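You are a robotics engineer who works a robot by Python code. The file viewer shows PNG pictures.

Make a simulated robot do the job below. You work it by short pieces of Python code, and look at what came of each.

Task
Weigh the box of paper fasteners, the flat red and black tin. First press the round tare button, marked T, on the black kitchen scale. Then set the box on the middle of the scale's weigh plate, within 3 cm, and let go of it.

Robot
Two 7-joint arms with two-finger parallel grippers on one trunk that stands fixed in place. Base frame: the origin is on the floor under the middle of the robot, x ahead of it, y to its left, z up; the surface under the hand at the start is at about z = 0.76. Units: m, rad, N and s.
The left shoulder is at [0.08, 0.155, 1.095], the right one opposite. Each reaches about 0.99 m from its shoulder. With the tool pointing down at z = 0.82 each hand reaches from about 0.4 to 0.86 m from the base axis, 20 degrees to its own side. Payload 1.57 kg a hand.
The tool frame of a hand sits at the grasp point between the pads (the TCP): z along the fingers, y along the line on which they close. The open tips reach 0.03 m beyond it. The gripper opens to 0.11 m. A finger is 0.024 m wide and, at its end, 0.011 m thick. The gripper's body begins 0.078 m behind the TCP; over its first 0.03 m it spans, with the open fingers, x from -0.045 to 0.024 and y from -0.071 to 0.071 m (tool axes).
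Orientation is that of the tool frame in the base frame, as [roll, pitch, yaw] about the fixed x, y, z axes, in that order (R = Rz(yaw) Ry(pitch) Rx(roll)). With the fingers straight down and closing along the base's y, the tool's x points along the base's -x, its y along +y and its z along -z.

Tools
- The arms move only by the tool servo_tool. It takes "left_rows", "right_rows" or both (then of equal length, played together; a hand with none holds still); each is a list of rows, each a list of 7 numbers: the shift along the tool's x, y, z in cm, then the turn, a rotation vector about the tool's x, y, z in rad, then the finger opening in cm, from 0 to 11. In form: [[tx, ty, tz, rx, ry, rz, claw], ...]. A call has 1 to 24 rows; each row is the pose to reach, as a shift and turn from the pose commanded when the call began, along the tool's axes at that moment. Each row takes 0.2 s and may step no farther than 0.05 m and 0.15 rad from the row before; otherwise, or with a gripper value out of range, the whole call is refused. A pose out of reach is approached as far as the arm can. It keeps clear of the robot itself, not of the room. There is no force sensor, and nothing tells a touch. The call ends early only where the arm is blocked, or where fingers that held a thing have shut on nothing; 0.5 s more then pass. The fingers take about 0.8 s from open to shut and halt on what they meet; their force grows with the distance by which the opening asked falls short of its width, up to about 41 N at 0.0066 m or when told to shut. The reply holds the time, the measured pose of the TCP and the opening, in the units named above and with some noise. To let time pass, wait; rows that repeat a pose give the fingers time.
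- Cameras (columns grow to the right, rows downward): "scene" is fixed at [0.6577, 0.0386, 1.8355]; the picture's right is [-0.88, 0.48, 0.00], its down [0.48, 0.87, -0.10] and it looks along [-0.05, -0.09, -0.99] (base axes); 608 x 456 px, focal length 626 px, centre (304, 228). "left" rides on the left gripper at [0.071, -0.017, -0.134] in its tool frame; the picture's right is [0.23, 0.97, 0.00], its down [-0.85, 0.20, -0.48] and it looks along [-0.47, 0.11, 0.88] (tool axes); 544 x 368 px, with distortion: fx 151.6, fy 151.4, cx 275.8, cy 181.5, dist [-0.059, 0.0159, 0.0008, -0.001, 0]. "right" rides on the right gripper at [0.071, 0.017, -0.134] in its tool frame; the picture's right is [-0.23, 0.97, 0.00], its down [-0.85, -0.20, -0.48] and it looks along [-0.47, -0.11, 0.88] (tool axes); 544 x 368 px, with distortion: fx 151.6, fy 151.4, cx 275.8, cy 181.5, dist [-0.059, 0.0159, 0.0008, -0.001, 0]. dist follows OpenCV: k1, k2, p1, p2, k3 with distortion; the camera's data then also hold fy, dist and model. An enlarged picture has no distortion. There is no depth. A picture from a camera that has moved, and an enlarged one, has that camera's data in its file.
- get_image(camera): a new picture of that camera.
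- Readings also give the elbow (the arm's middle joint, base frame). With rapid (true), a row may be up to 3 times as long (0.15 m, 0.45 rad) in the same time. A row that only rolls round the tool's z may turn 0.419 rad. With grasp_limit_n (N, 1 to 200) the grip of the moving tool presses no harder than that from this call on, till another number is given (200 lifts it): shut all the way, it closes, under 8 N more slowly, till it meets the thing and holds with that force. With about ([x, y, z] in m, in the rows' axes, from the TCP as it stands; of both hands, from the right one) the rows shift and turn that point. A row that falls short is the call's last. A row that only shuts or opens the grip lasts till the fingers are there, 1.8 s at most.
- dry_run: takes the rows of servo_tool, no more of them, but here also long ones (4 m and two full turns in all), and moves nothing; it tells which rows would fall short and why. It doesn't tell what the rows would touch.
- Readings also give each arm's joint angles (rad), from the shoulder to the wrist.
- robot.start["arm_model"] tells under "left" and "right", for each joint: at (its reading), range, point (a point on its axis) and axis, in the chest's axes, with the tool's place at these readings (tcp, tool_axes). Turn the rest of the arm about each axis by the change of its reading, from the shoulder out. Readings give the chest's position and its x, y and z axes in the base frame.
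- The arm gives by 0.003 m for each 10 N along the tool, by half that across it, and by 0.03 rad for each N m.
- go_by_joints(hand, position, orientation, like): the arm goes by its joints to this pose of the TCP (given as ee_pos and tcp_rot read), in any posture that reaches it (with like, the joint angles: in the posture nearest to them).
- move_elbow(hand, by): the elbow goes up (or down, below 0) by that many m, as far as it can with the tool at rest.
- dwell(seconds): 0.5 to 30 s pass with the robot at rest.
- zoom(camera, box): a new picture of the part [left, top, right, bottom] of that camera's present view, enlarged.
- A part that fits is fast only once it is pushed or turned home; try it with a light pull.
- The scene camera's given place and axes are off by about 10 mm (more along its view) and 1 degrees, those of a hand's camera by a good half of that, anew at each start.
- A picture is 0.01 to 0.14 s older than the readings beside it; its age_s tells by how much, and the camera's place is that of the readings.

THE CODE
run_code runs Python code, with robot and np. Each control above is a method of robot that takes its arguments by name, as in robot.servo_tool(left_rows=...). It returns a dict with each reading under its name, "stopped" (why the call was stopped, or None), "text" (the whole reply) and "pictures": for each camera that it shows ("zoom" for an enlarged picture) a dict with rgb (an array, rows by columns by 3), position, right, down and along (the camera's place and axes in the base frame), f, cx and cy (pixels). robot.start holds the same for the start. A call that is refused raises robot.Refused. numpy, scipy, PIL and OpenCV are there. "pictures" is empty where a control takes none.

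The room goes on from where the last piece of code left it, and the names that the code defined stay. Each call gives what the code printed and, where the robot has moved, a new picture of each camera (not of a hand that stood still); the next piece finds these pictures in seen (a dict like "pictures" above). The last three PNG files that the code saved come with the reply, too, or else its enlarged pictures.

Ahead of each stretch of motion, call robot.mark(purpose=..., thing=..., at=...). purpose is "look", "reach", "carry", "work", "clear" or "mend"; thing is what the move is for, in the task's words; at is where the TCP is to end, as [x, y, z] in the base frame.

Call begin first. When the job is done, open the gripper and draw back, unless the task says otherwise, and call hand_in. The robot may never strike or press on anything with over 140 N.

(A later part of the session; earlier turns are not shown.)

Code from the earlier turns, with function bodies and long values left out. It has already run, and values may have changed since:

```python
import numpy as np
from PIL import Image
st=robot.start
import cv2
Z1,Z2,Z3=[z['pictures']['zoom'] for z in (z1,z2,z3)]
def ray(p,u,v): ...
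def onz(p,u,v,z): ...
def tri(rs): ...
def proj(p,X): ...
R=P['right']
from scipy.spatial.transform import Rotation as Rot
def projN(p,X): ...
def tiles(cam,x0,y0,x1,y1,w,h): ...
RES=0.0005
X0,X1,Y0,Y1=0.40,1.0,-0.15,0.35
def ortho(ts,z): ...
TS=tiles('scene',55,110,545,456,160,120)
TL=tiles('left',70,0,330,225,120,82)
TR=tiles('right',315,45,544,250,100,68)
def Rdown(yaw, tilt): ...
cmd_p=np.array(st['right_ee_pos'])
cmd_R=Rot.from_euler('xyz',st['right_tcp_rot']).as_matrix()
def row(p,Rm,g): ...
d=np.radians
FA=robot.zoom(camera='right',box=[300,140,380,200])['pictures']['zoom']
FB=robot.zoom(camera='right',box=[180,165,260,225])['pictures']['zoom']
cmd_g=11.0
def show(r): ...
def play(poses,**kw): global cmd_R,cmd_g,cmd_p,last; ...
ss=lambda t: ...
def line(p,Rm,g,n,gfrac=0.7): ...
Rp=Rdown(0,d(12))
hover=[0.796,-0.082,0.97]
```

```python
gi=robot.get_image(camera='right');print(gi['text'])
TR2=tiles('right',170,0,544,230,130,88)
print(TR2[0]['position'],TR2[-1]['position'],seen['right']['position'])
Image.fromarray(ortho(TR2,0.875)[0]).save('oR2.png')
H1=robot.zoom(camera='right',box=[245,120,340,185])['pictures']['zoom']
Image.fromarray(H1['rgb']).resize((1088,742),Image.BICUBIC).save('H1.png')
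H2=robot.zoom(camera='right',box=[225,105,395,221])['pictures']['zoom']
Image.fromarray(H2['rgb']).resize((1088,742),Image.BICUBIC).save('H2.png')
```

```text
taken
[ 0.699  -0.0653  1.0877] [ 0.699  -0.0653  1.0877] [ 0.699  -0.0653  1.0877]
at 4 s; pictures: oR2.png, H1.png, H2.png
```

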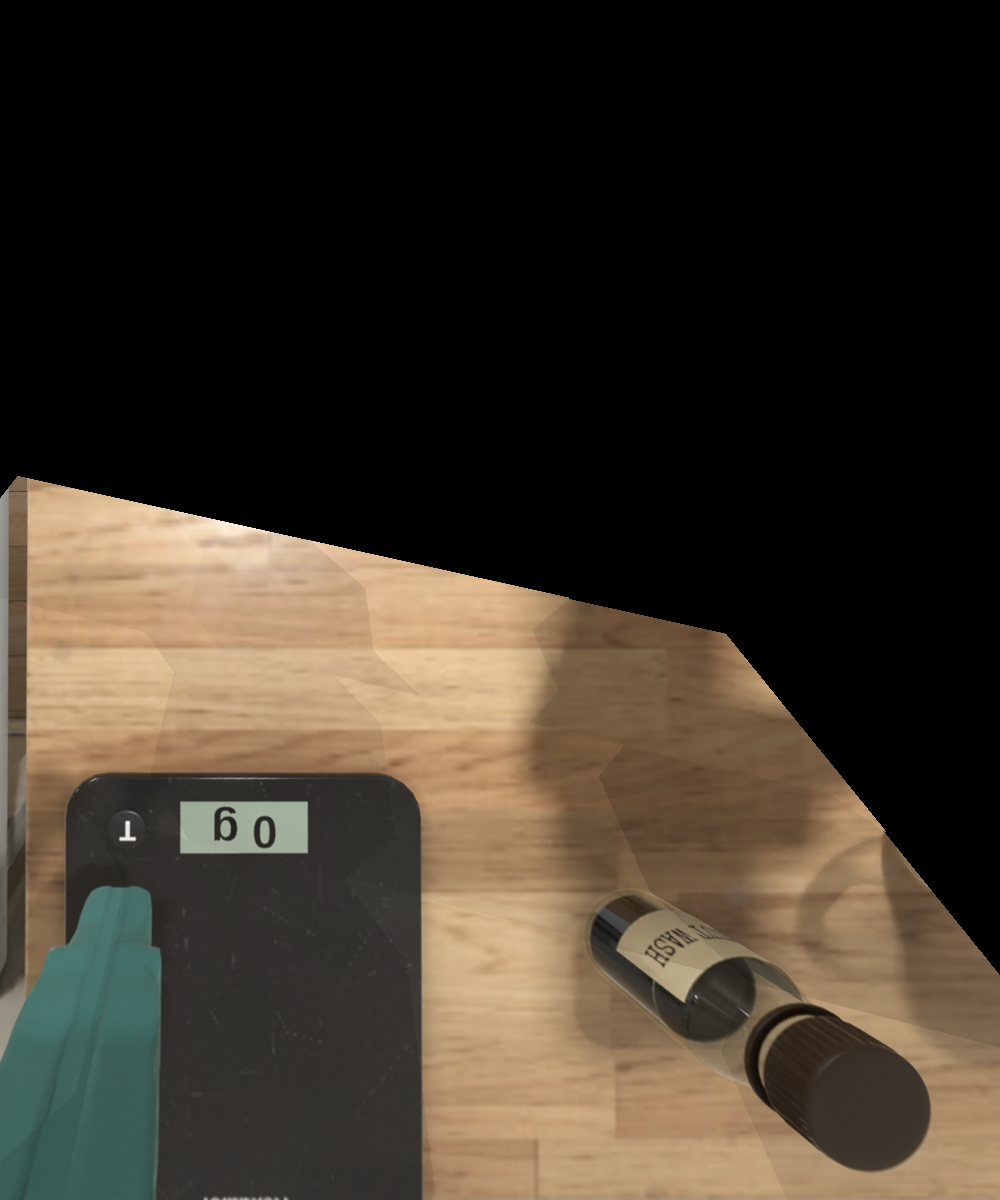

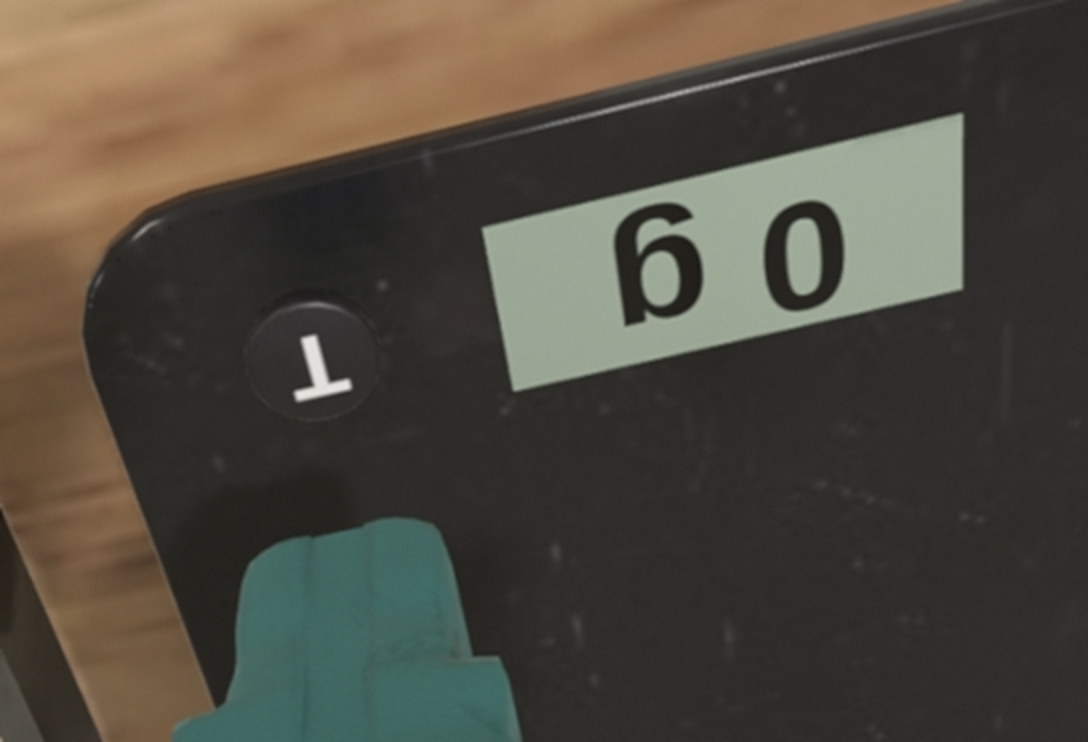

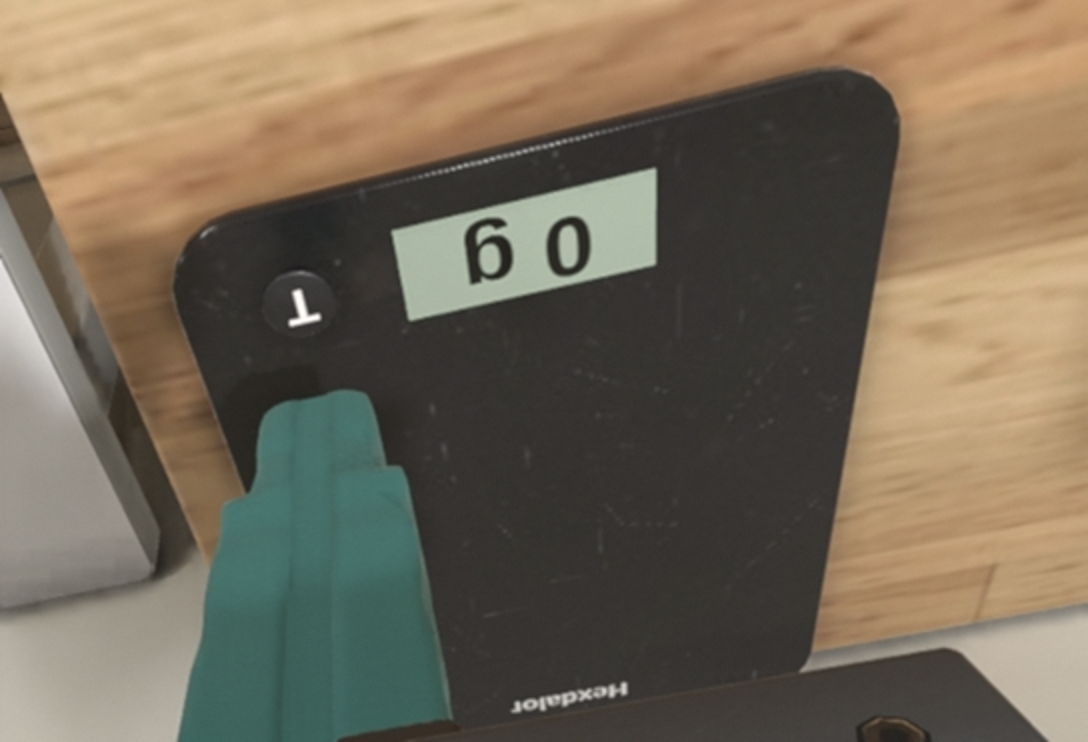

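```python
from scipy.optimize import least_squares
from scipy.sparse import lil_matrix
views={'S':(TS,'scene'),'L':(TL,'left'),'R':(TR,'right'),'R2':(TR2,'right')}
def hp(im):
    g=np.log(cv2.cvtColor(im,cv2.COLOR_RGB2GRAY).astype('f')+10)
    return cv2.GaussianBlur(g,(0,0),1.3)-cv2.GaussianBlur(g,(0,0),7)
def match(A,B,mB,i,j,h,off,sr):
    T=A[i-h:i+h+1,j-h:j+h+1];ci,cj=i+off[0],j+off[1]
    if min(ci-h-sr,cj-h-sr)<0 or ci+h+sr>=B.shape[0] or cj+h+sr>=B.shape[1]:return
    if not mB[ci-h:ci+h+1,cj-h:cj+h+1].all():return
    c=cv2.matchTemplate(B[ci-h-sr:ci+h+sr+1,cj-h-sr:cj+h+sr+1],T,cv2.TM_CCOEFF_NORMED)
    a,b=np.unravel_index(c.argmax(),c.shape)
    if c.max()<0.75 or min(a,b)<3 or max(a,b)>2*sr-3:return
    if c[a,b]-max(c[a,b-3],c[a,b+3],c[a-3,b],c[a+3,b])<0.015:return
    f=lambda l,m,r:0.5*(l-r)/(l-2*m+r)
    return ci-sr+a+f(*c[a-1:a+2,b]),cj-sr+b+f(*c[a,b-1:b+2])
def camR(p):
    M=np.stack([p['right'],p['down'],p['along']],1);U,_,V=np.linalg.svd(M);return U@V
def bearing(v,X):
    p=views[v][0][0];c=camR(p).T@(np.array(X)-p['position']);return c/np.linalg.norm(c)
W=lambda i,j,z:[X0+i*RES,Y0+j*RES,z]
pts=[] # (group, X0, {view:bearing})
def collect(group,z,cands,h,offs,sr=22):
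    O={v:ortho(views[v][0],z) for v in ['S']+list(offs)};Hh={v:hp(O[v][0]) for v in O}
    n={v:0 for v in offs}
    for i,j in cands:
        if not (O['S'][1][i-h:i+h+1,j-h:j+h+1]>=0).all():continue
        ob={'S':bearing('S',W(i,j,z))}
        for v in offs:
            m=match(Hh['S'],Hh[v],O[v][1]>=0,i,j,h,offs[v],sr)
            if m is not None: ob[v]=bearing(v,W(*m,z));n[v]+=1
        if len(ob)>1:pts.append((group,np.array(W(i,j,z)),ob))
    print(group,n)
cc=[(i,j) for i in range(60,1140,35) for j in range(70,950,35)
    if not(i>690 and j<450) and not (175<i<430 and 90<j<550) and not(810<i<1010 and 555<j<740)]
ct=[(i,j) for i in range(275,365,20) for j in range(165,325,25)]
cs=[(772,225),(775,262),(752,190),(752,305),(797,190),(797,305)]
collect(0,0.875,cc,28,{'L':(14,5),'R':(30,-15),'R2':(41,-12)},16)
collect(1,0.895,ct,18,{'L':(12,0),'R':(34,-8)},18)
collect(2,0.895,cs,18,{'L':(12,0),'R2':(36,-4)},18)
collect(3,0.897,[(771,138)],13,{'L':(12,0),'R2':(36,-4)},18)
def ba(extra=None,verbose=True):
    vs=list(views);cams=['scene','left','right']
    obs=[(k,vs.index(v),b) for k,(g,X,ob) in enumerate(pts) for v,b in ob.items() if v!='S']
    K=np.array([o[0] for o in obs]);V=np.array([o[1] for o in obs]);B=np.array([o[2] for o in obs])
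    G=np.array([p[0] for p in pts]);BS=np.array([p[2]['S'] for p in pts])
    def poses(x):
        out=[]
        for n,v in enumerate(vs):
            p=views[v][0][0];c=x[6*cams.index(views[v][1]):][:6];e=x[22+6*n:28+6*n]
            R0=camR(p);out.append((p['position']+R0@c[:3]+e[:3],Rot.from_rotvec(e[3:]).as_matrix()@R0@Rot.from_rotvec(c[3:]).as_matrix()))
        return out
    sig=np.r_[[.008,.008,.015,.012,.012,.012],[.004]*3,[.007]*3,[.004]*3,[.007]*3]
    def res(x):
        ps=poses(x);o,R0=ps[0];D=BS@R0.T;X=o+D*((x[18:22][G]-o[2])/D[:,2])[:,None]
        Ps=np.array([p[0] for p in ps]);Rs=np.array([p[1] for p in ps])
        r=np.cross(X[K]-Ps[V],np.einsum('nij,nj->ni',Rs[V],B))/0.0005
        n=np.linalg.norm(r,axis=1,keepdims=True);r=r*np.sqrt(np.log1p(n*n))/np.maximum(n,1e-9)
        ex=extra(x) if extra else []
        return np.r_[r.ravel(),x[:18]/sig,x[22:]/np.tile([.0005]*3+[.0015]*3,len(vs)),ex]
    x0=np.zeros(22+6*len(vs));x0[18:22]=[.875,.895,.895,.897]
    s=least_squares(res,x0,x_scale=0.003)
    sd=np.sqrt(np.diag(np.linalg.inv(s.jac.T@s.jac)))
    e=np.linalg.norm(s.fun[:3*len(obs)].reshape(-1,3),axis=1)
    print('cams',s.x[:18].reshape(3,6),'\nz',s.x[18:22],'sd',sd[18:22],'med res',np.median(e),(e>1.5).sum(),len(e))
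    return s.x,dict(zip(vs,poses(s.x)))
xb,PS=ba()
def cor(v,p,u,w,z):
    o,dd=ray(p,u,w);dd=PS[v][1]@camR(p).T@dd;o=PS[v][0];return o+dd*(z-o[2])/dd[2]
print('T',cor('S',Z3,255,137,xb[21]),cor('R2',H1,157,181,xb[21]))
print('tin',np.array([cor('S',Z1,*q,xb[19]) for q in [(142,112),(272,46),(374,243),(243,311)]]))
print('scale',np.array([cor('S',Z2,*q,xb[20]) for q in [(82,193),(392,29),(520,274),(202,442)]]))
Rm=Rot.from_euler('xyz',last['right_tcp_rot']).as_matrix();pm=np.array(last['right_ee_pos'])
tip=pm+Rm@[0.012,0,0.03];print('tip',tip,proj(H1,tip)*2,cor('R2',H1,168,265,tip[2]))
print('cam in tool',Rm.T@(H1['position']-pm))
```

```text
0 {'L': 207, 'R': 206, 'R2': 107}
1 {'L': 35, 'R': 34}
2 {'L': 5, 'R2': 6}
3 {'L': 1, 'R2': 1}
cams [[-0.0068 -0.005  -0.0086 -0.0109 -0.004   0.0019]
 [ 0.      0.0021  0.0041 -0.0036 -0.0047 -0.0007]
 [-0.0002 -0.002  -0.0068  0.0097 -0.0015  0.0026]] 
z [0.8708 0.8939 0.8893 0.892 ] sd [0.0032 0.0031 0.0032 0.0032] med res 0.213086201711026 1 602
T [ 0.7989 -0.0843  0.892 ] [ 0.7985 -0.084   0.892 ]
tin [[ 0.6014 -0.0825  0.8939]
 [ 0.5327 -0.0805  0.8939]
 [ 0.5362  0.0237  0.8939]
 [ 0.6052  0.022   0.8939]]
scale [[ 0.9905 -0.1157  0.8893]
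 [ 0.7758 -0.1132  0.8893]
 [ 0.7774  0.0574  0.8893]
 [ 0.9944  0.0534  0.8893]]
tip [ 0.7897 -0.084   0.9408] [301.8438 463.7856] [ 0.7926 -0.0818  0.9408]
cam in tool [ 0.0702  0.0188 -0.1326]
at 4 s; pictures: none, as the robot has not moved
```

```python
# camera axes in tool frame (from the start pose, tool exactly down)
Rt0=Rdown(0,0);Rtc=Rt0.T@camR(R);ptc=np.array([0.071,0.017,-0.134]);print(Rtc.T)
def tcp_from_cam(p):
    Rt=camR(p)@Rtc.T;return p['position']-Rt@ptc,Rt
for p in (R,H1):
    a,b=tcp_from_cam(p);print(a,Rot.from_matrix(b).as_euler('xyz'))
fo=[(H1,(168,265),(0.012,0,0.03)),(FA,(155,104),(0.012,0.055,0.03)),(FA,(163,208),(-0.012,0.055,0.03)),(FB,(340,70),(0.012,-0.055,0.03)),(FB,(378,163),(-0.012,-0.055,0.03))]
fb=[(camR(p).T@ray(p,*uv)[1],np.array(X)) for p,uv,X in fo]
def fres(x):
    c=x[12:18];o=ptc+Rtc@c[:3];Rr=Rtc@Rot.from_rotvec(c[3:]).as_matrix()
    return np.array([o+(Rr@b)*(X[2]-o[2])/(Rr@b)[2]-X for b,X in fb])[:,:2]
print(fres(xb*0),fres(xb))
xb,PS=ba(lambda x:fres(x).ravel()/0.001)
print(fres(xb))
print('T',cor('S',Z3,255,137,xb[21]),cor('R2',H1,157,181,xb[21]))
print('tin',np.array([cor('S',Z1,*q,xb[19]) for q in [(142,112),(272,46),(374,243),(243,311)]]))
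print('scale',np.array([cor('S',Z2,*q,xb[20]) for q in [(82,193),(392,29),(520,274),(202,442)]]))
```

```text
[[-0.2286  0.9735  0.0008]
 [-0.8558 -0.2006 -0.4769]
 [-0.4641 -0.1097  0.879 ]]
[ 0.4898 -0.2653  1.107 ] [3.1416 0.     3.1416]
[ 0.7965 -0.0822  0.9716] [3.139  0.2116 3.139 ]
[[-0.0073 -0.0003]
 [-0.0076  0.    ]
 [-0.0057 -0.0003]
 [-0.0079 -0.0005]
 [-0.0064 -0.0007]] [[-0.0024  0.0003]
 [-0.003   0.0021]
 [-0.0016  0.0017]
 [-0.0028 -0.0012]
 [-0.0018 -0.0015]]
cams [[-0.0068 -0.0051 -0.0064 -0.0109 -0.004   0.0027]
 [ 0.0001  0.0005  0.0069 -0.0036 -0.005  -0.    ]
 [-0.001  -0.0042 -0.0042  0.0097 -0.0019  0.0033]] 
z [0.867  0.8901 0.8855 0.8882] sd [0.0014 0.0014 0.0014 0.0016] med res 0.21386774353255367 1 602
[[-0.0003  0.    ]
 [-0.0009  0.0007]
 [ 0.0009  0.0003]
 [-0.0006 -0.0004]
 [ 0.0008 -0.0006]]
T [ 0.7989 -0.0849  0.8882] [ 0.7985 -0.0846  0.8882]
tin [[ 0.6011 -0.0829  0.8901]
 [ 0.5323 -0.0808  0.8901]
 [ 0.5359  0.0235  0.8901]
 [ 0.605   0.0218  0.8901]]
scale [[ 0.9908 -0.1165  0.8855]
 [ 0.7758 -0.1139  0.8855]
 [ 0.7775  0.0571  0.8855]
 [ 0.9948  0.0528  0.8855]]
at 4 s; pictures: none, as the robot has not moved
```

```python
tgt=np.array([0.8025,-0.0845,0.917])
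robot.mark(purpose='work',thing='tare button marked T',at=tgt.tolist())
p0=cmd_p.copy()
ps=[]
for s,z in zip([0.25,0.65,0.95,1,1,1,1],[0.964,0.951,0.937,0.927,0.922,0.919,0.917]):
    q=p0+s*(tgt-p0);q[2]=z;ps.append((q,Rp,0))
play(ps)
H3=robot.zoom(camera='right',box=[245,135,340,200])['pictures']['zoom']
a,b=tcp_from_cam(H3);print(a,Rot.from_matrix(b).as_euler('xyz'),'tip',a+b@[0.012,0,0.03])
Image.fromarray(H3['rgb']).resize((1088,742),Image.BICUBIC).save('H3.png')
```

```text
{'stopped': None, 't': 5.3, 'right_ee_pos': [0.8002, -0.0858, 0.9213], 'right_tcp_rot': [3.139, 0.21, 3.138], 'right_grip_width': 0.0001, 'right_joint angles': [-0.108, 0.979, 0.017, 1.093, -0.25, 0.888, 0.244], 'right_elbow': [0.4226, -0.1468, 1.2865]}
cmd [ 0.8025 -0.0845  0.917 ] [3.1416 0.2094 3.1416]
[ 0.8008 -0.0849  0.9193] [3.1401 0.2113 3.1393] tip [ 0.7954 -0.0849  0.8875]
at 5 s; pictures: scene, right, H3.png
```

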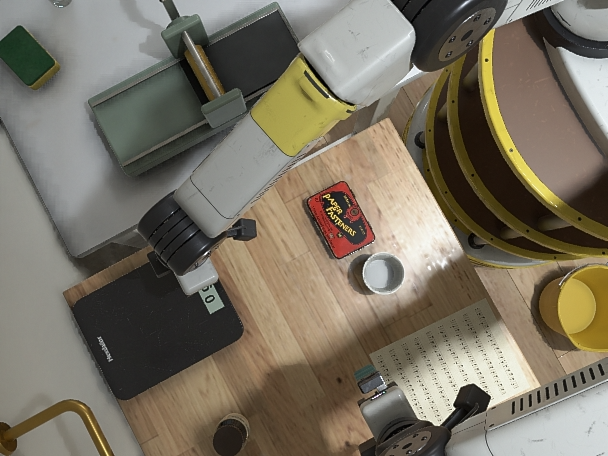

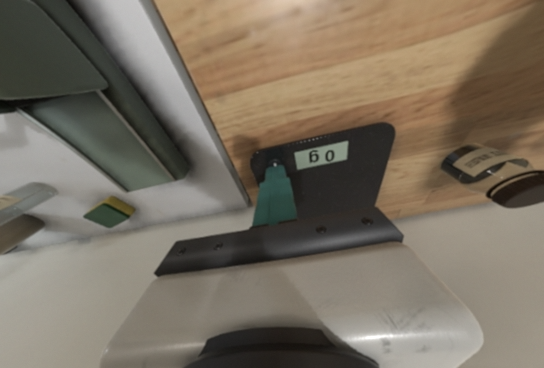

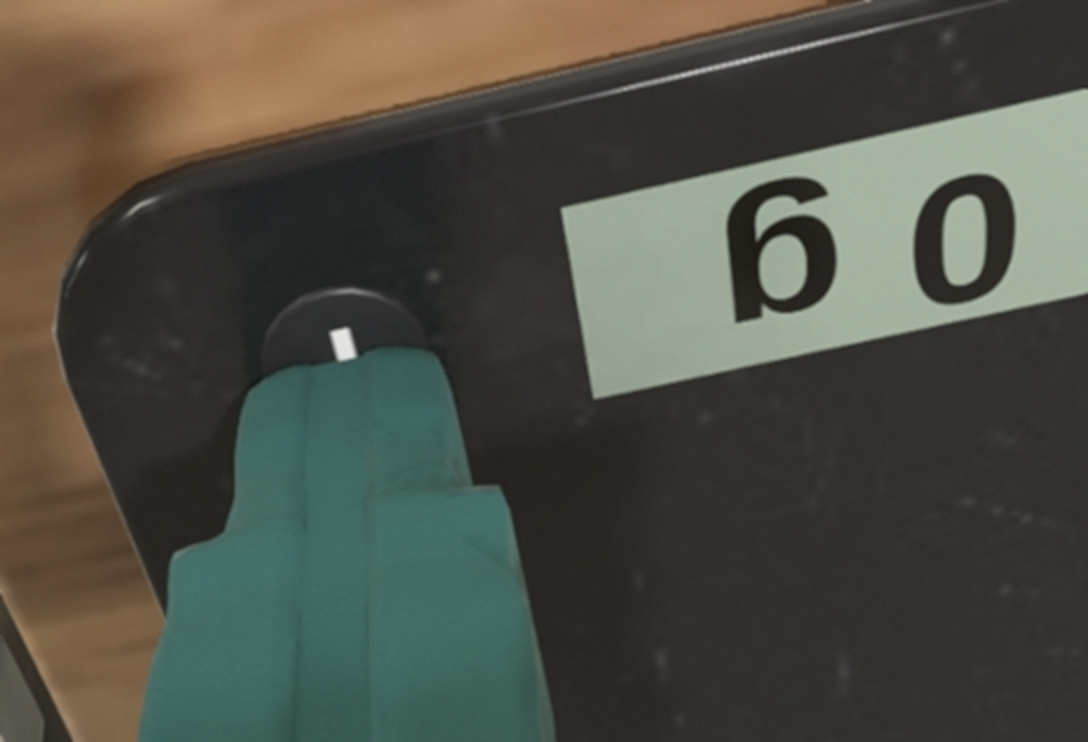

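```python
def rayc(p,u,w,cam=2):
    c=xb[6*cam:6*cam+6];R0=camR(p);o,dd=ray(p,u,w)
    return o+R0@c[:3],R0@Rot.from_rotvec(c[3:]).as_matrix()@R0.T@dd
def onzc(p,u,w,z,cam=2):
    o,dd=rayc(p,u,w,cam);return o+dd*(z-o[2])/dd[2]
def corr(p,cam=2):
    c=xb[6*cam:6*cam+6];R0=camR(p);R1=R0@Rot.from_rotvec(c[3:]).as_matrix()
    q=dict(p);q.update(position=p['position']+R0@c[:3],right=R1[:,0],down=R1[:,1],along=R1[:,2]);return q
for n,a,b in [('d1',(482,227),(561,208)),('d2',(513,392),(593,400)),('speck',(383,285),(433,275)),('stem',(309,336),(339,329))]:
    print(n,tri([rayc(H1,a[0]/2,a[1]/2),rayc(H3,b[0]/2,b[1]/2)]),onzc(H1,a[0]/2,a[1]/2,0.8855),onzc(H3,b[0]/2,b[1]/2,0.8855))
def patch(p,z,x0,x1,y0,y1,res=0.0001):
    xs=np.arange(x0,x1,res);ys=np.arange(y0,y1,res)
    G=np.stack([*np.meshgrid(xs,ys,indexing='ij'),np.full((len(xs),len(ys)),z)],-1)
    uv,_=projN(p,G);return cv2.remap(p['rgb'],(uv[...,0]-.5).astype('f'),(uv[...,1]-.5).astype('f'),cv2.INTER_CUBIC)
gam=lambda im:(255*np.clip(im/160.,0,1)**0.8).astype('u1')
Image.fromarray(gam(np.hstack([patch(corr(p),0.8855,0.77,0.82,-0.10,-0.045) for p in (H1,H3)]))).save('cmp.png')
```

```text
d1 (array([ 0.7945, -0.0587,  0.8702]), [np.float64(0.0005301672252177331), np.float64(0.0005301672252177145)]) [ 0.7875 -0.0596  0.8855] [ 0.7853 -0.0591  0.8855]
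d2 (array([ 0.8192, -0.059 ,  0.8727]), [np.float64(0.0004837390091562713), np.float64(0.0004837390091563356)]) [ 0.8118 -0.0598  0.8855] [ 0.8096 -0.0592  0.8855]
speck (array([ 0.8013, -0.074 ,  0.8665]), [np.float64(0.00031194599454445227), np.float64(0.000311945994544418)]) [ 0.792  -0.0735  0.8855] [ 0.7896 -0.073   0.8855]
stem (array([ 0.8095, -0.0868,  0.8604]), [np.float64(0.00021325372520881577), np.float64(0.00021325372520879883)]) [ 0.7966 -0.0846  0.8855] [ 0.7934 -0.0839  0.8855]
at 5 s; pictures: cmp.png
```

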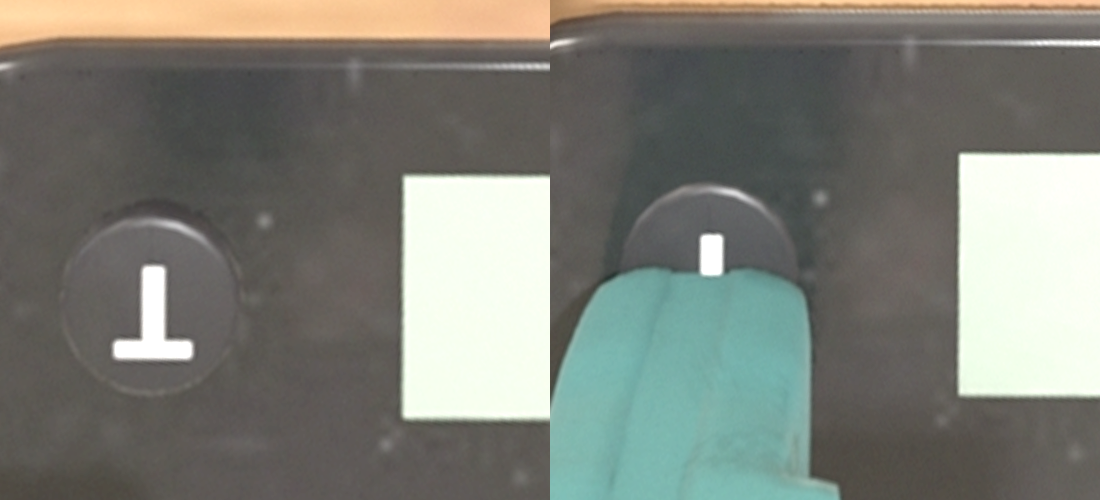

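```python
TR3=tiles('right',190,0,544,230,130,88)
views['R3']=(TR3,'right');pts.clear()
collect(0,0.875,cc,28,{'L':(14,5),'R':(30,-15),'R2':(41,-12),'R3':(36,-14)},20)
collect(1,0.895,ct,18,{'L':(12,0),'R':(34,-8)},18)
collect(2,0.895,cs,18,{'L':(12,0),'R2':(36,-4),'R3':(28,-4)},18)
collect(3,0.897,[(771,138)],13,{'L':(12,0),'R2':(36,-4)},18)
xb,PS=ba(lambda x:fres(x).ravel()/0.001)
print(xb[22:].reshape(-1,6))
for n,a,b in [('d1',(482,227),(561,208)),('d2',(513,392),(593,400)),('speck',(383,285),(433,275))]:
    print(n,cor('R2',H1,a[0]/2,a[1]/2,xb[20]),cor('R3',H3,b[0]/2,b[1]/2,xb[20]))
print('stem',cor('R2',H1,309/2,336/2,xb[21]),[cor('R3',H3,339/2,329/2,xb[21]-dz) for dz in (0,0.001,0.002,0.003)])
print('camera move',PS['R3'][0]-PS['R2'][0],'cmd',tgt-np.array(hover))
Z2b=robot.zoom(camera='scene',box=[60,225,260,410])['pictures']['zoom']
print(cv2.phaseCorrelate(hp(Z2['rgb'])[240:440,100:260].astype('d'),hp(Z2b['rgb'])[240:440,100:260].astype('d')))
Image.fromarray(Z2b['rgb']).save('s.png')
```

```text
0 {'L': 207, 'R': 206, 'R2': 109, 'R3': 71}
1 {'L': 35, 'R': 34}
2 {'L': 5, 'R2': 6, 'R3': 6}
3 {'L': 1, 'R2': 1}
cams [[-0.0066 -0.0053 -0.0052 -0.0108 -0.0038  0.0014]
 [-0.0001 -0.0003  0.0068 -0.0035 -0.0044 -0.0011]
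 [-0.001  -0.0042 -0.0039  0.0098 -0.0016  0.0024]] 
z [0.867  0.8901 0.8856 0.8882] sd [0.0013 0.0013 0.0013 0.0015] med res 0.21824015590462748 4 681
[[ 0.     -0.      0.      0.0001 -0.0001 -0.    ]
 [ 0.      0.     -0.0001 -0.0002 -0.0002 -0.0001]
 [ 0.0001 -0.0001  0.0001  0.0008 -0.0006  0.0005]
 [-0.0009  0.0003 -0.0001 -0.0002  0.0015 -0.0001]
 [ 0.0007 -0.0002  0.0001 -0.0004 -0.0005 -0.0007]]
d1 [ 0.7862 -0.0594  0.8856] [ 0.7862 -0.0594  0.8856]
d2 [ 0.8105 -0.0596  0.8856] [ 0.8104 -0.0596  0.8856]
speck [ 0.7908 -0.0733  0.8856] [ 0.7904 -0.0733  0.8856]
stem [ 0.794  -0.0841  0.8882] [array([ 0.7926, -0.0839,  0.8882]), array([ 0.7933, -0.084 ,  0.8872]), array([ 0.7939, -0.0841,  0.8862]), array([ 0.7945, -0.0842,  0.8852])]
camera move [ 0.0058 -0.0031 -0.052 ] cmd [ 0.0065 -0.0025 -0.053 ]
((2.2326623565049886e-05, -0.0018958009714538093), 0.9809224444667594)
at 5 s; pictures: s.png
```

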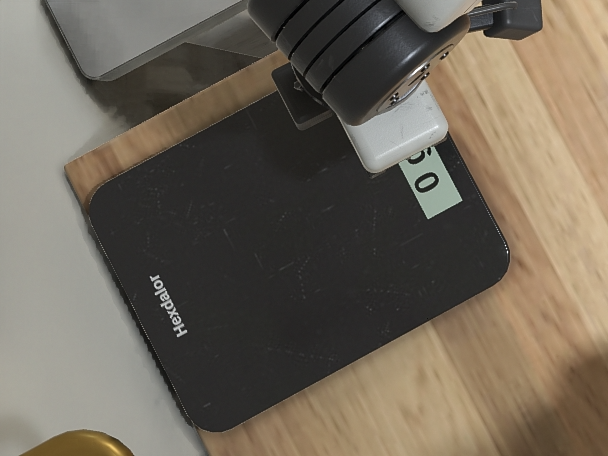

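```python
tgt2=tgt-[0,0,0.0015]
robot.mark(purpose='work',thing='tare button marked T',at=tgt2.tolist())
play([(tgt2,Rp,0)])
H4=robot.zoom(camera='right',box=[245,135,340,200])['pictures']['zoom']
a,b=tcp_from_cam(H4);print(a,Rot.from_matrix(b).as_euler('xyz'),'tip',a+b@[0.012,0,0.03])
Image.fromarray(H4['rgb']).resize((1088,742),Image.BICUBIC).save('H4.png')
```

```text
{'stopped': None, 't': 5.8, 'right_ee_pos': [0.8002, -0.0858, 0.9213], 'right_tcp_rot': [3.139, 0.212, 3.138], 'right_grip_width': 0.0001, 'right_joint angles': [-0.108, 0.979, 0.017, 1.093, -0.25, 0.888, 0.243], 'right_elbow': [0.4235, -0.1462, 1.2844]}
cmd [ 0.8025 -0.0845  0.9155] [3.1416 0.2094 3.1416]
[ 0.8007 -0.085   0.9194] [3.1399 0.2117 3.1392] tip [ 0.7953 -0.0849  0.8875]
at 6 s; pictures: scene, H4.png
```

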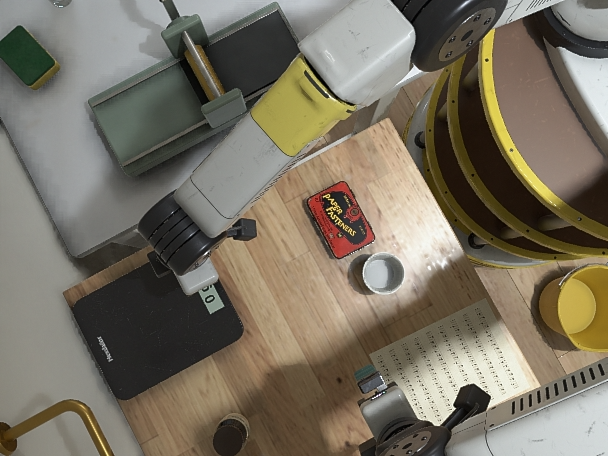

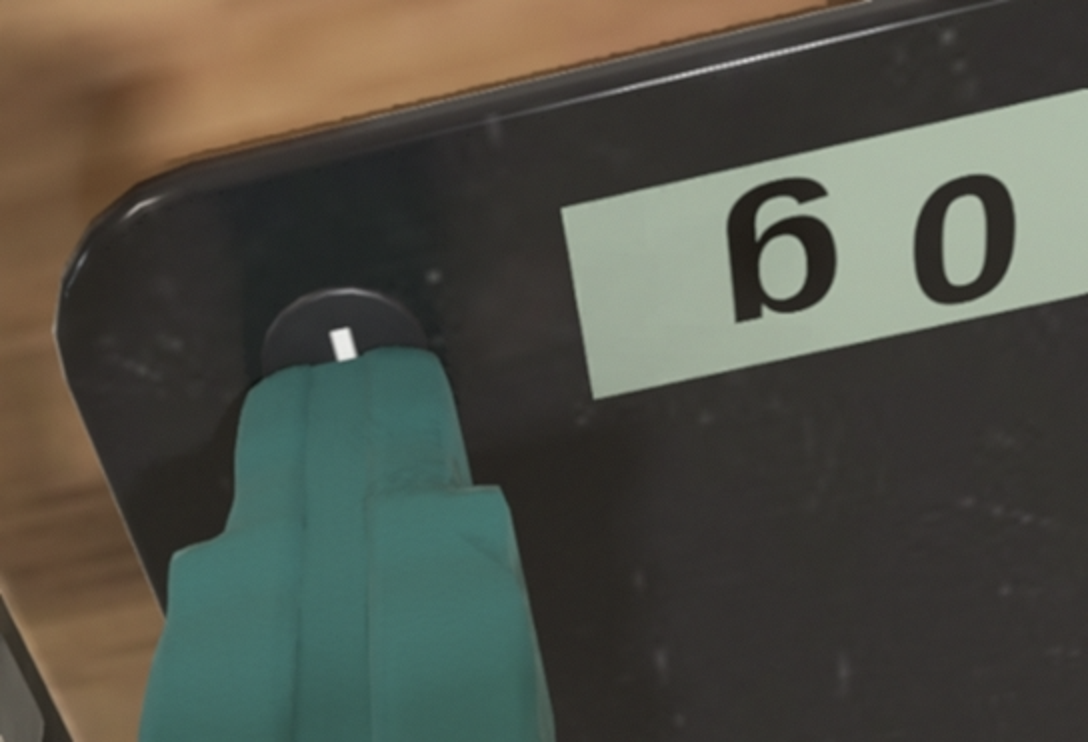

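```python
tinc=np.array([cor('S',Z1,*q,xb[19]) for q in [(142,112),(272,46),(374,243),(243,311)]])
scc=np.array([cor('S',Z2,*q,xb[20]) for q in [(82,193),(392,29),(520,274),(202,442)]])
tc=tinc.mean(0);ax=(tinc[3]+tinc[2]-tinc[0]-tinc[1]);hd=np.arctan2(ax[1],ax[0]);print(tc,np.degrees(hd),scc.mean(0))
Rg=Rdown(hd,d(25));hv=np.array([np.cos(hd),np.sin(hd),0])
grasp=tc-0.010*hv;grasp[2]=0.9025
pre=grasp-0.055*Rg[:,2]
def bez(Pts,t):
    Q=[np.array(q,float) for q in Pts]
    while len(Q)>1:Q=[a+(b-a)*t for a,b in zip(Q,Q[1:])]
    return Q[0]
def trap(t,a=0.25):
    t=float(np.clip(t,0,1));v=1/(1-a)
    return v*t*t/(2*a) if t<a else (1-v*(1-t)**2/(2*a) if t>1-a else v*(t-a/2))
def steps(ps):
    q=[(cmd_p,cmd_R)]+[p[:2] for p in ps]
    return max(np.linalg.norm(b[0]-a[0]) for a,b in zip(q,q[1:])),max(Rot.from_matrix(a[1].T@b[1]).magnitude() for a,b in zip(q,q[1:]))
n=16;rv=Rot.from_matrix(cmd_R.T@Rg).as_rotvec();ps=[]
C=[cmd_p,cmd_p+[0,0,0.08],pre-0.05*Rg[:,2],pre]
for i in range(1,n+1):
    ps.append((bez(C,trap(i/n,0.15)),cmd_R@Rot.from_rotvec(rv*trap((i-1)/(n-1),0.2)).as_matrix(),9.6*float(np.clip((i-2)/7,0,1))))
print(steps(ps),np.array([p[0] for p in ps]))
dr=robot.dry_run(right_rows=[[float(x) for x in row(*q)] for q in ps+[(grasp,Rg,9.6)]]);print(dr['text'])
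if 'every row' in dr['text']:
    robot.mark(purpose='reach',thing='box of paper fasteners',at=pre.tolist())
    play(ps)
```

```text
[ 0.5681 -0.0297  0.8901] 88.04006587115771 [ 0.8839 -0.0298  0.8856]
(np.float64(0.026051205994132978), 0.12915395077780562) [[ 0.8023 -0.0845  0.9191]
 [ 0.7999 -0.0845  0.9293]
 [ 0.7912 -0.0844  0.9432]
 [ 0.7766 -0.0843  0.9553]
 [ 0.7575 -0.084   0.965 ]
 [ 0.735  -0.0834  0.9725]
 [ 0.7103 -0.0827  0.9777]
 [ 0.6845 -0.0816  0.9809]
 [ 0.6586 -0.0803  0.9821]
 [ 0.634  -0.0785  0.9813]
 [ 0.6115 -0.0763  0.9785]
 [ 0.5925 -0.0735  0.974 ]
 [ 0.578  -0.0703  0.9678]
 [ 0.5694 -0.0666  0.9601]
 [ 0.5671 -0.0639  0.9544]
 [ 0.567  -0.063   0.9523]]
every row is in reach
{'stopped': None, 't': 9.3, 'right_ee_pos': [0.5665, -0.0639, 0.953], 'right_tcp_rot': [3.136, 0.436, -1.607], 'right_grip_width': 0.0967, 'right_joint angles': [0.571, 0.641, 0.757, 1.929, -0.236, 0.693, -1.286], 'right_elbow': [0.3097, -0.3171, 1.3683]}
cmd [ 0.567  -0.063   0.9523] [-3.1416  0.4363 -1.605 ]
at 9 s; pictures: scene, right
```

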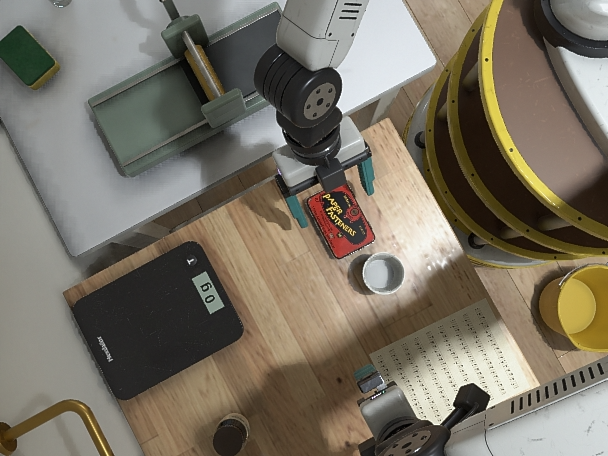

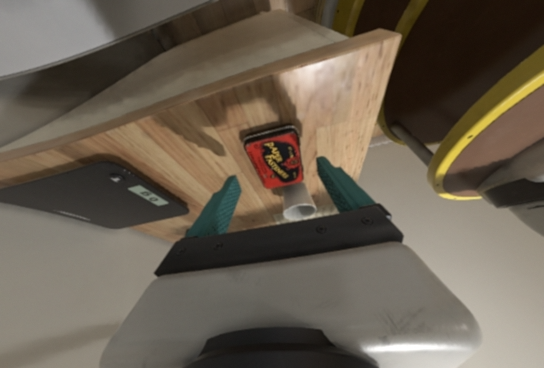

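```python
TR4=tiles('right',200,20,420,235,110,75)
views['R4']=(TR4,'right');pts.clear()
collect(0,0.875,cc,28,{'L':(14,5),'R':(30,-15),'R2':(41,-12),'R3':(36,-14),'R4':(22,5)},20)
collect(1,0.895,ct,18,{'L':(12,0),'R':(34,-8),'R4':(20,8)},18)
collect(2,0.895,cs,18,{'L':(12,0),'R2':(36,-4),'R3':(28,-4)},18)
collect(3,0.897,[(771,138)],13,{'L':(12,0),'R2':(36,-4)},18)
xb,PS=ba(lambda x:fres(x).ravel()/0.001)
print(xb[22:].reshape(-1,6))
tinc=np.array([cor('S',Z1,*q,xb[19]) for q in [(142,112),(272,46),(374,243),(243,311)]]);print(tinc,tinc.mean(0))
G1=robot.zoom(camera='right',box=[205,105,355,207])['pictures']['zoom']
im=cv2.resize(G1['rgb'],None,fx=2,fy=2,interpolation=cv2.INTER_CUBIC)
cg=corr(G1)
cv2.polylines(im,[(projN(cg,tinc)[0]*2).astype(np.int32)],True,(0,255,0),1)
lo=tinc.copy();lo[:,2]=xb[18];cv2.polylines(im,[(projN(cg,lo)[0]*2).astype(np.int32)],True,(0,255,255),1)
Image.fromarray(im).save('G1.png')
G2=robot.zoom(camera='right',box=[0,130,200,266])['pictures']['zoom']
Image.fromarray(G2['rgb']).resize((1088,742),Image.BICUBIC).save('G2.png')
print(tcp_from_cam(G1)[0])
```

```text
0 {'L': 207, 'R': 206, 'R2': 109, 'R3': 71, 'R4': 61}
1 {'L': 35, 'R': 34, 'R4': 34}
2 {'L': 5, 'R2': 6, 'R3': 6}
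3 {'L': 1, 'R2': 1}
cams [[-0.0054 -0.0061 -0.0066 -0.0107 -0.0034  0.0009]
 [ 0.0003 -0.0009  0.0042 -0.0034 -0.0042 -0.0014]
 [-0.0011 -0.0042 -0.0065  0.0103 -0.0013  0.0016]] 
z [0.8693 0.8924 0.8878 0.8904] sd [0.0009 0.0008 0.0009 0.0011] med res 0.21535241220526485 4 776
[[ 0.     -0.      0.      0.0001 -0.0001 -0.    ]
 [ 0.      0.     -0.0001 -0.0002 -0.0002 -0.    ]
 [-0.      0.     -0.0001  0.0008 -0.0009  0.0002]
 [-0.0009  0.0004  0.0001  0.0001  0.0012 -0.0004]
 [ 0.0006 -0.0001  0.0003  0.     -0.0008 -0.001 ]
 [ 0.0003 -0.0003 -0.0002 -0.0016 -0.0009  0.0007]]
[[ 0.599  -0.0827  0.8924]
 [ 0.5303 -0.0807  0.8924]
 [ 0.5337  0.0234  0.8924]
 [ 0.6026  0.0218  0.8924]] [ 0.5664 -0.0295  0.8924]
[ 0.5665 -0.062   0.9532]
at 9 s; pictures: G1.png, G2.png
```

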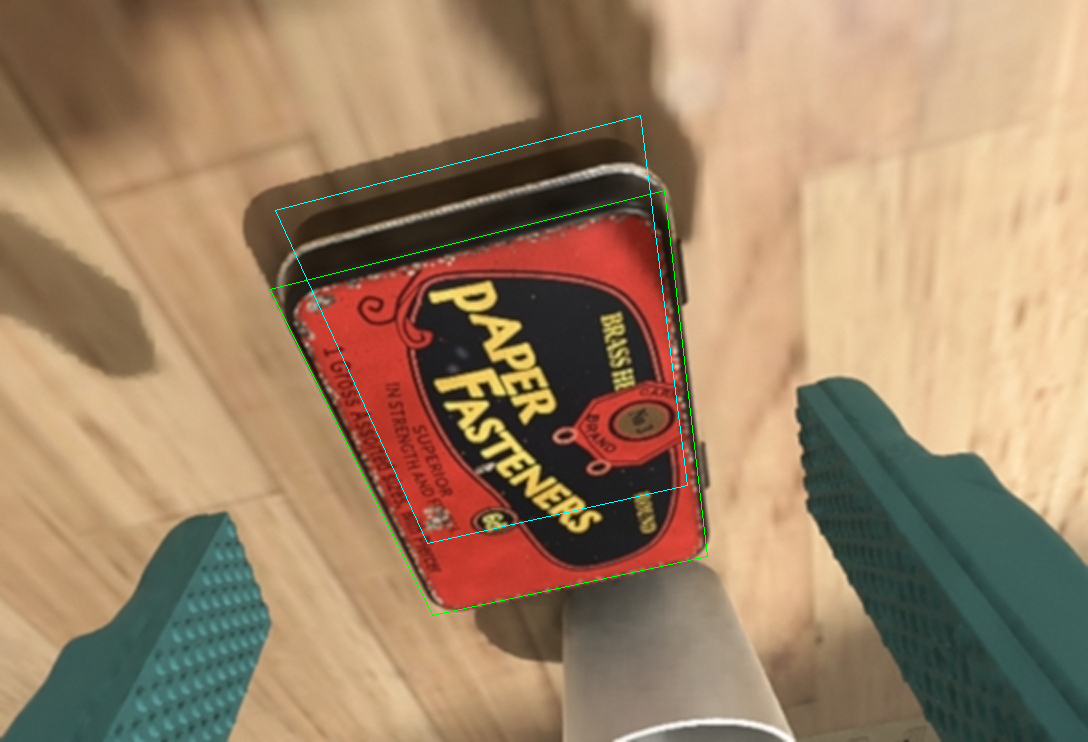

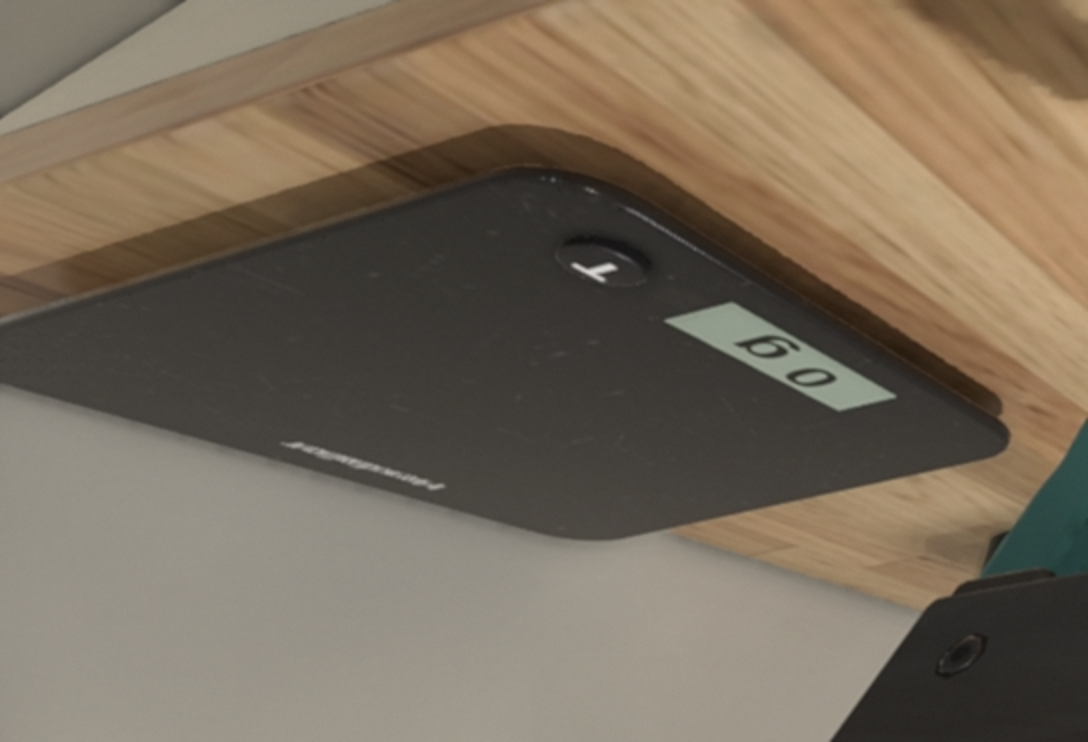

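```python
tc=tinc.mean(0)
grasp=tc-0.010*hv+[0.0005,-0.0005,0];grasp[2]=0.9035
robot.mark(purpose='reach',thing='box of paper fasteners',at=grasp.tolist())
ps=line(grasp,Rg,9.6,5)+[(grasp,Rg,0)]
play(ps,grasp_limit_n=20)
G3=robot.zoom(camera='right',box=[195,95,365,211])['pictures']['zoom']
Image.fromarray(G3['rgb']).resize((1088,742),Image.BICUBIC).save('G3.png')
print(tcp_from_cam(G3)[0])
```

```text
{'stopped': None, 't': 12.3, 'right_ee_pos': [0.5652, -0.0415, 0.9045], 'right_tcp_rot': [-3.139, 0.44, -1.607], 'right_grip_width': 0.0703, 'right_joint angles': [0.489, 0.726, 0.686, 1.957, -0.293, 0.567, -1.239], 'right_elbow': [0.3422, -0.3068, 1.3475]}
cmd [ 0.5666 -0.04    0.9035] [-3.1416  0.4363 -1.605 ]
[ 0.5668 -0.04    0.9053]
at 12 s; pictures: scene, right, G3.png
```

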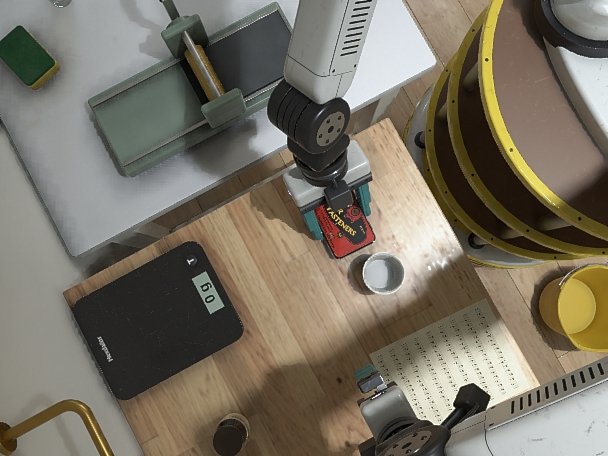

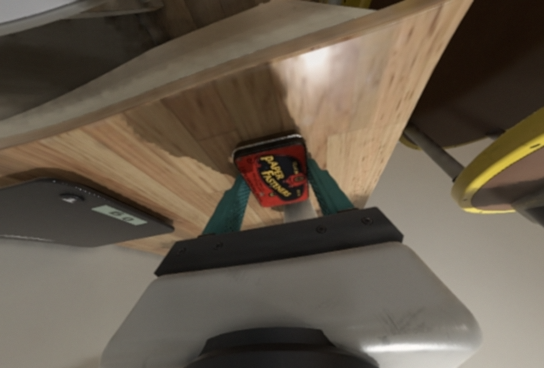

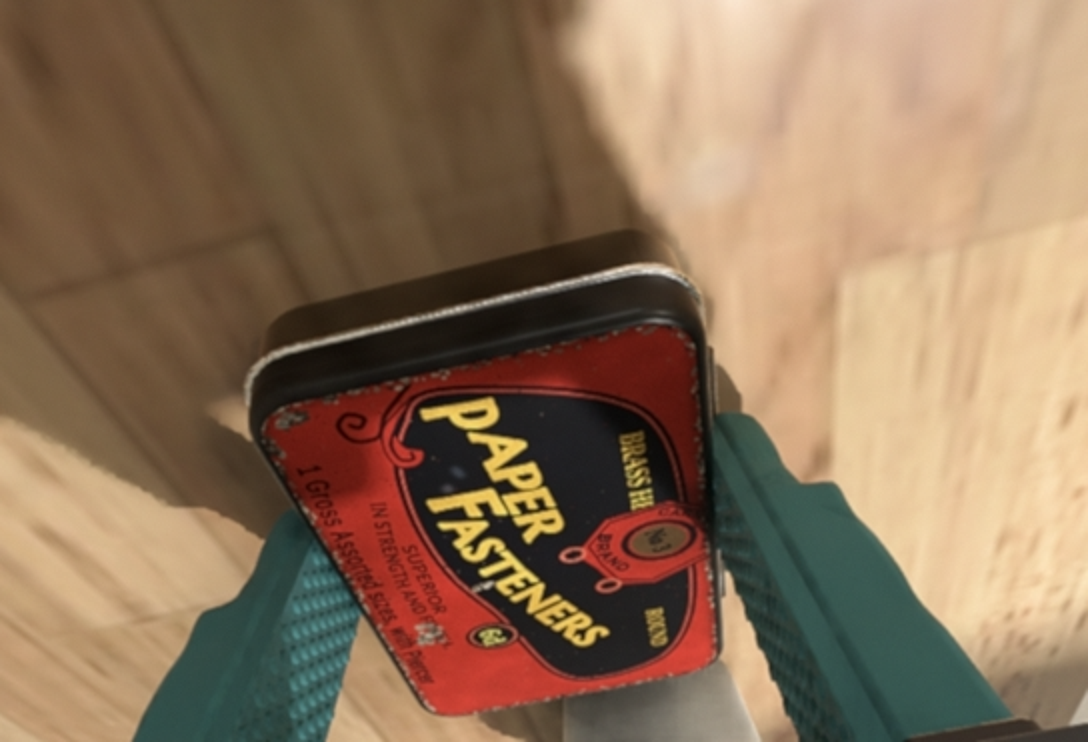

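```python
scc=np.array([cor('S',Z2,*q,xb[20]) for q in [(82,193),(392,29),(520,274),(202,442)]]);sc=scc.mean(0);print(sc)
Rpl=Rdown(0,d(25))
place=sc+[0.004-0.010,0,0];place[2]=grasp[2]+xb[20]-xb[18]
above=place+[0,0,0.02]
n=18;rv=Rot.from_matrix(cmd_R.T@Rpl).as_rotvec();ps=[]
C=[cmd_p,cmd_p+[0,-0.005,0.12],above+[0,0,0.06],above]
for i in range(1,n+1):
    ps.append((bez(C,trap(i/n,0.2)),cmd_R@Rot.from_rotvec(rv*trap((i-2)/(n-3),0.22)).as_matrix(),0))
print(steps(ps),np.array([p[0] for p in ps]))
dr=robot.dry_run(right_rows=[[float(x) for x in row(*q)] for q in ps+[(place,Rpl,0)]]);print(dr['text'])
if 'every row' in dr['text']:
    robot.mark(purpose='carry',thing='box of paper fasteners',at=above.tolist())
    play(ps)
    G4=robot.zoom(camera='right',box=[195,95,365,211])['pictures']['zoom']
    Image.fromarray(G4['rgb']).resize((1088,742),Image.BICUBIC).save('G4.png')
    print(tcp_from_cam(G4)[0])
```

```text
[ 0.8818 -0.0295  0.8878]
(np.float64(0.03211459558001991), 0.13133239513883713) [[ 0.5666 -0.0402  0.9069]
 [ 0.5679 -0.0405  0.9168]
 [ 0.5731 -0.0409  0.9316]
 [ 0.586  -0.041   0.949 ]
 [ 0.6056 -0.0407  0.9637]
 [ 0.6301 -0.0401  0.9749]
 [ 0.6584 -0.0391  0.983 ]
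 [ 0.6892 -0.0379  0.988 ]
 [ 0.7212 -0.0366  0.9903]
 [ 0.7532 -0.0352  0.9899]
 [ 0.784  -0.0339  0.9871]
 [ 0.8123 -0.0325  0.9821]
 [ 0.8368 -0.0314  0.9752]
 [ 0.8564 -0.0304  0.9664]
 [ 0.8693 -0.0298  0.9567]
 [ 0.8745 -0.0295  0.9488]
 [ 0.8758 -0.0295  0.9437]
 [ 0.8758 -0.0295  0.942 ]]
every row is in reach
{'stopped': None, 't': 16.2, 'right_ee_pos': [0.875, -0.0305, 0.9437], 'right_tcp_rot': [-3.137, 0.438, -3.139], 'right_grip_width': 0.0702, 'right_joint angles': [-0.225, 1.086, -0.079, 0.883, -0.229, 0.778, 0.295], 'right_elbow': [0.438, -0.1008, 1.2548]}
cmd [ 0.8758 -0.0295  0.942 ] [-3.1416  0.4363 -3.1416]
[ 0.876  -0.03    0.9419]
at 16 s; pictures: scene, right, G4.png
```

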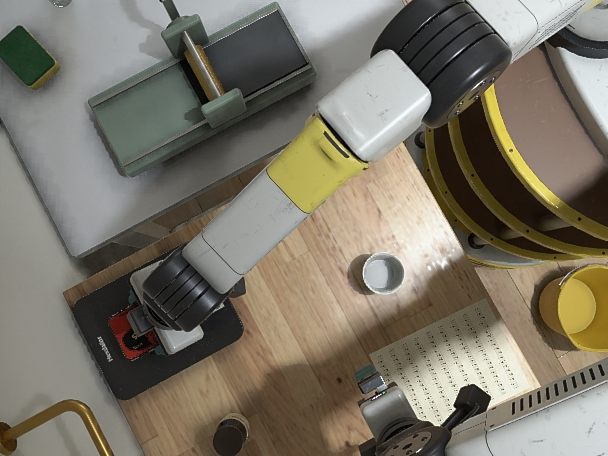

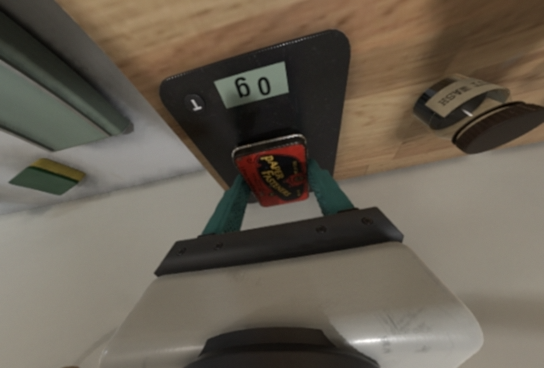

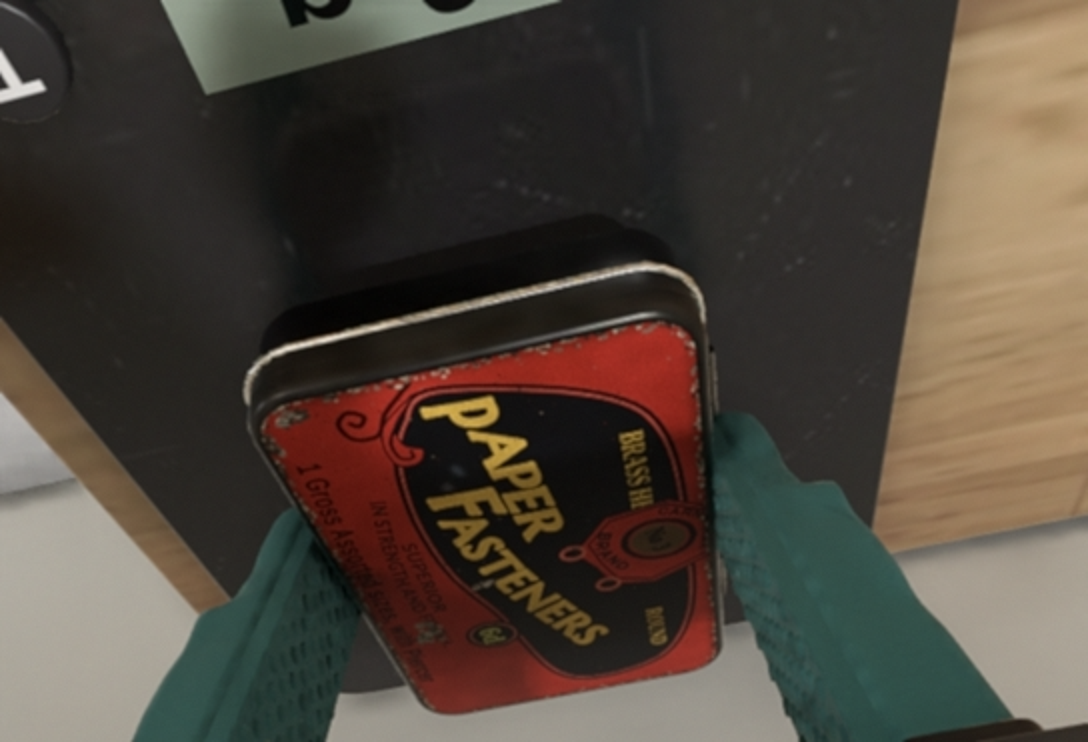

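```python
robot.mark(purpose='carry',thing='box of paper fasteners',at=place.tolist())
play([(place+[0,0,h],Rpl,0) for h in (0.015,0.007,0.002,0.0)])
print(tcp_from_cam(last['pictures']['right'])[0] if 'right' in last['pictures'] else None)
```

```text
{'stopped': None, 't': 17.3, 'right_ee_pos': [0.8748, -0.0306, 0.9239], 'right_tcp_rot': [-3.137, 0.438, -3.137], 'right_grip_width': 0.0702, 'right_joint angles': [-0.223, 1.105, -0.084, 0.901, -0.23, 0.74, 0.3], 'right_elbow': [0.4396, -0.0987, 1.2466]}
cmd [ 0.8758 -0.0295  0.922 ] [3.1416 0.4363 3.1416]
None
at 17 s; pictures: scene, right
```

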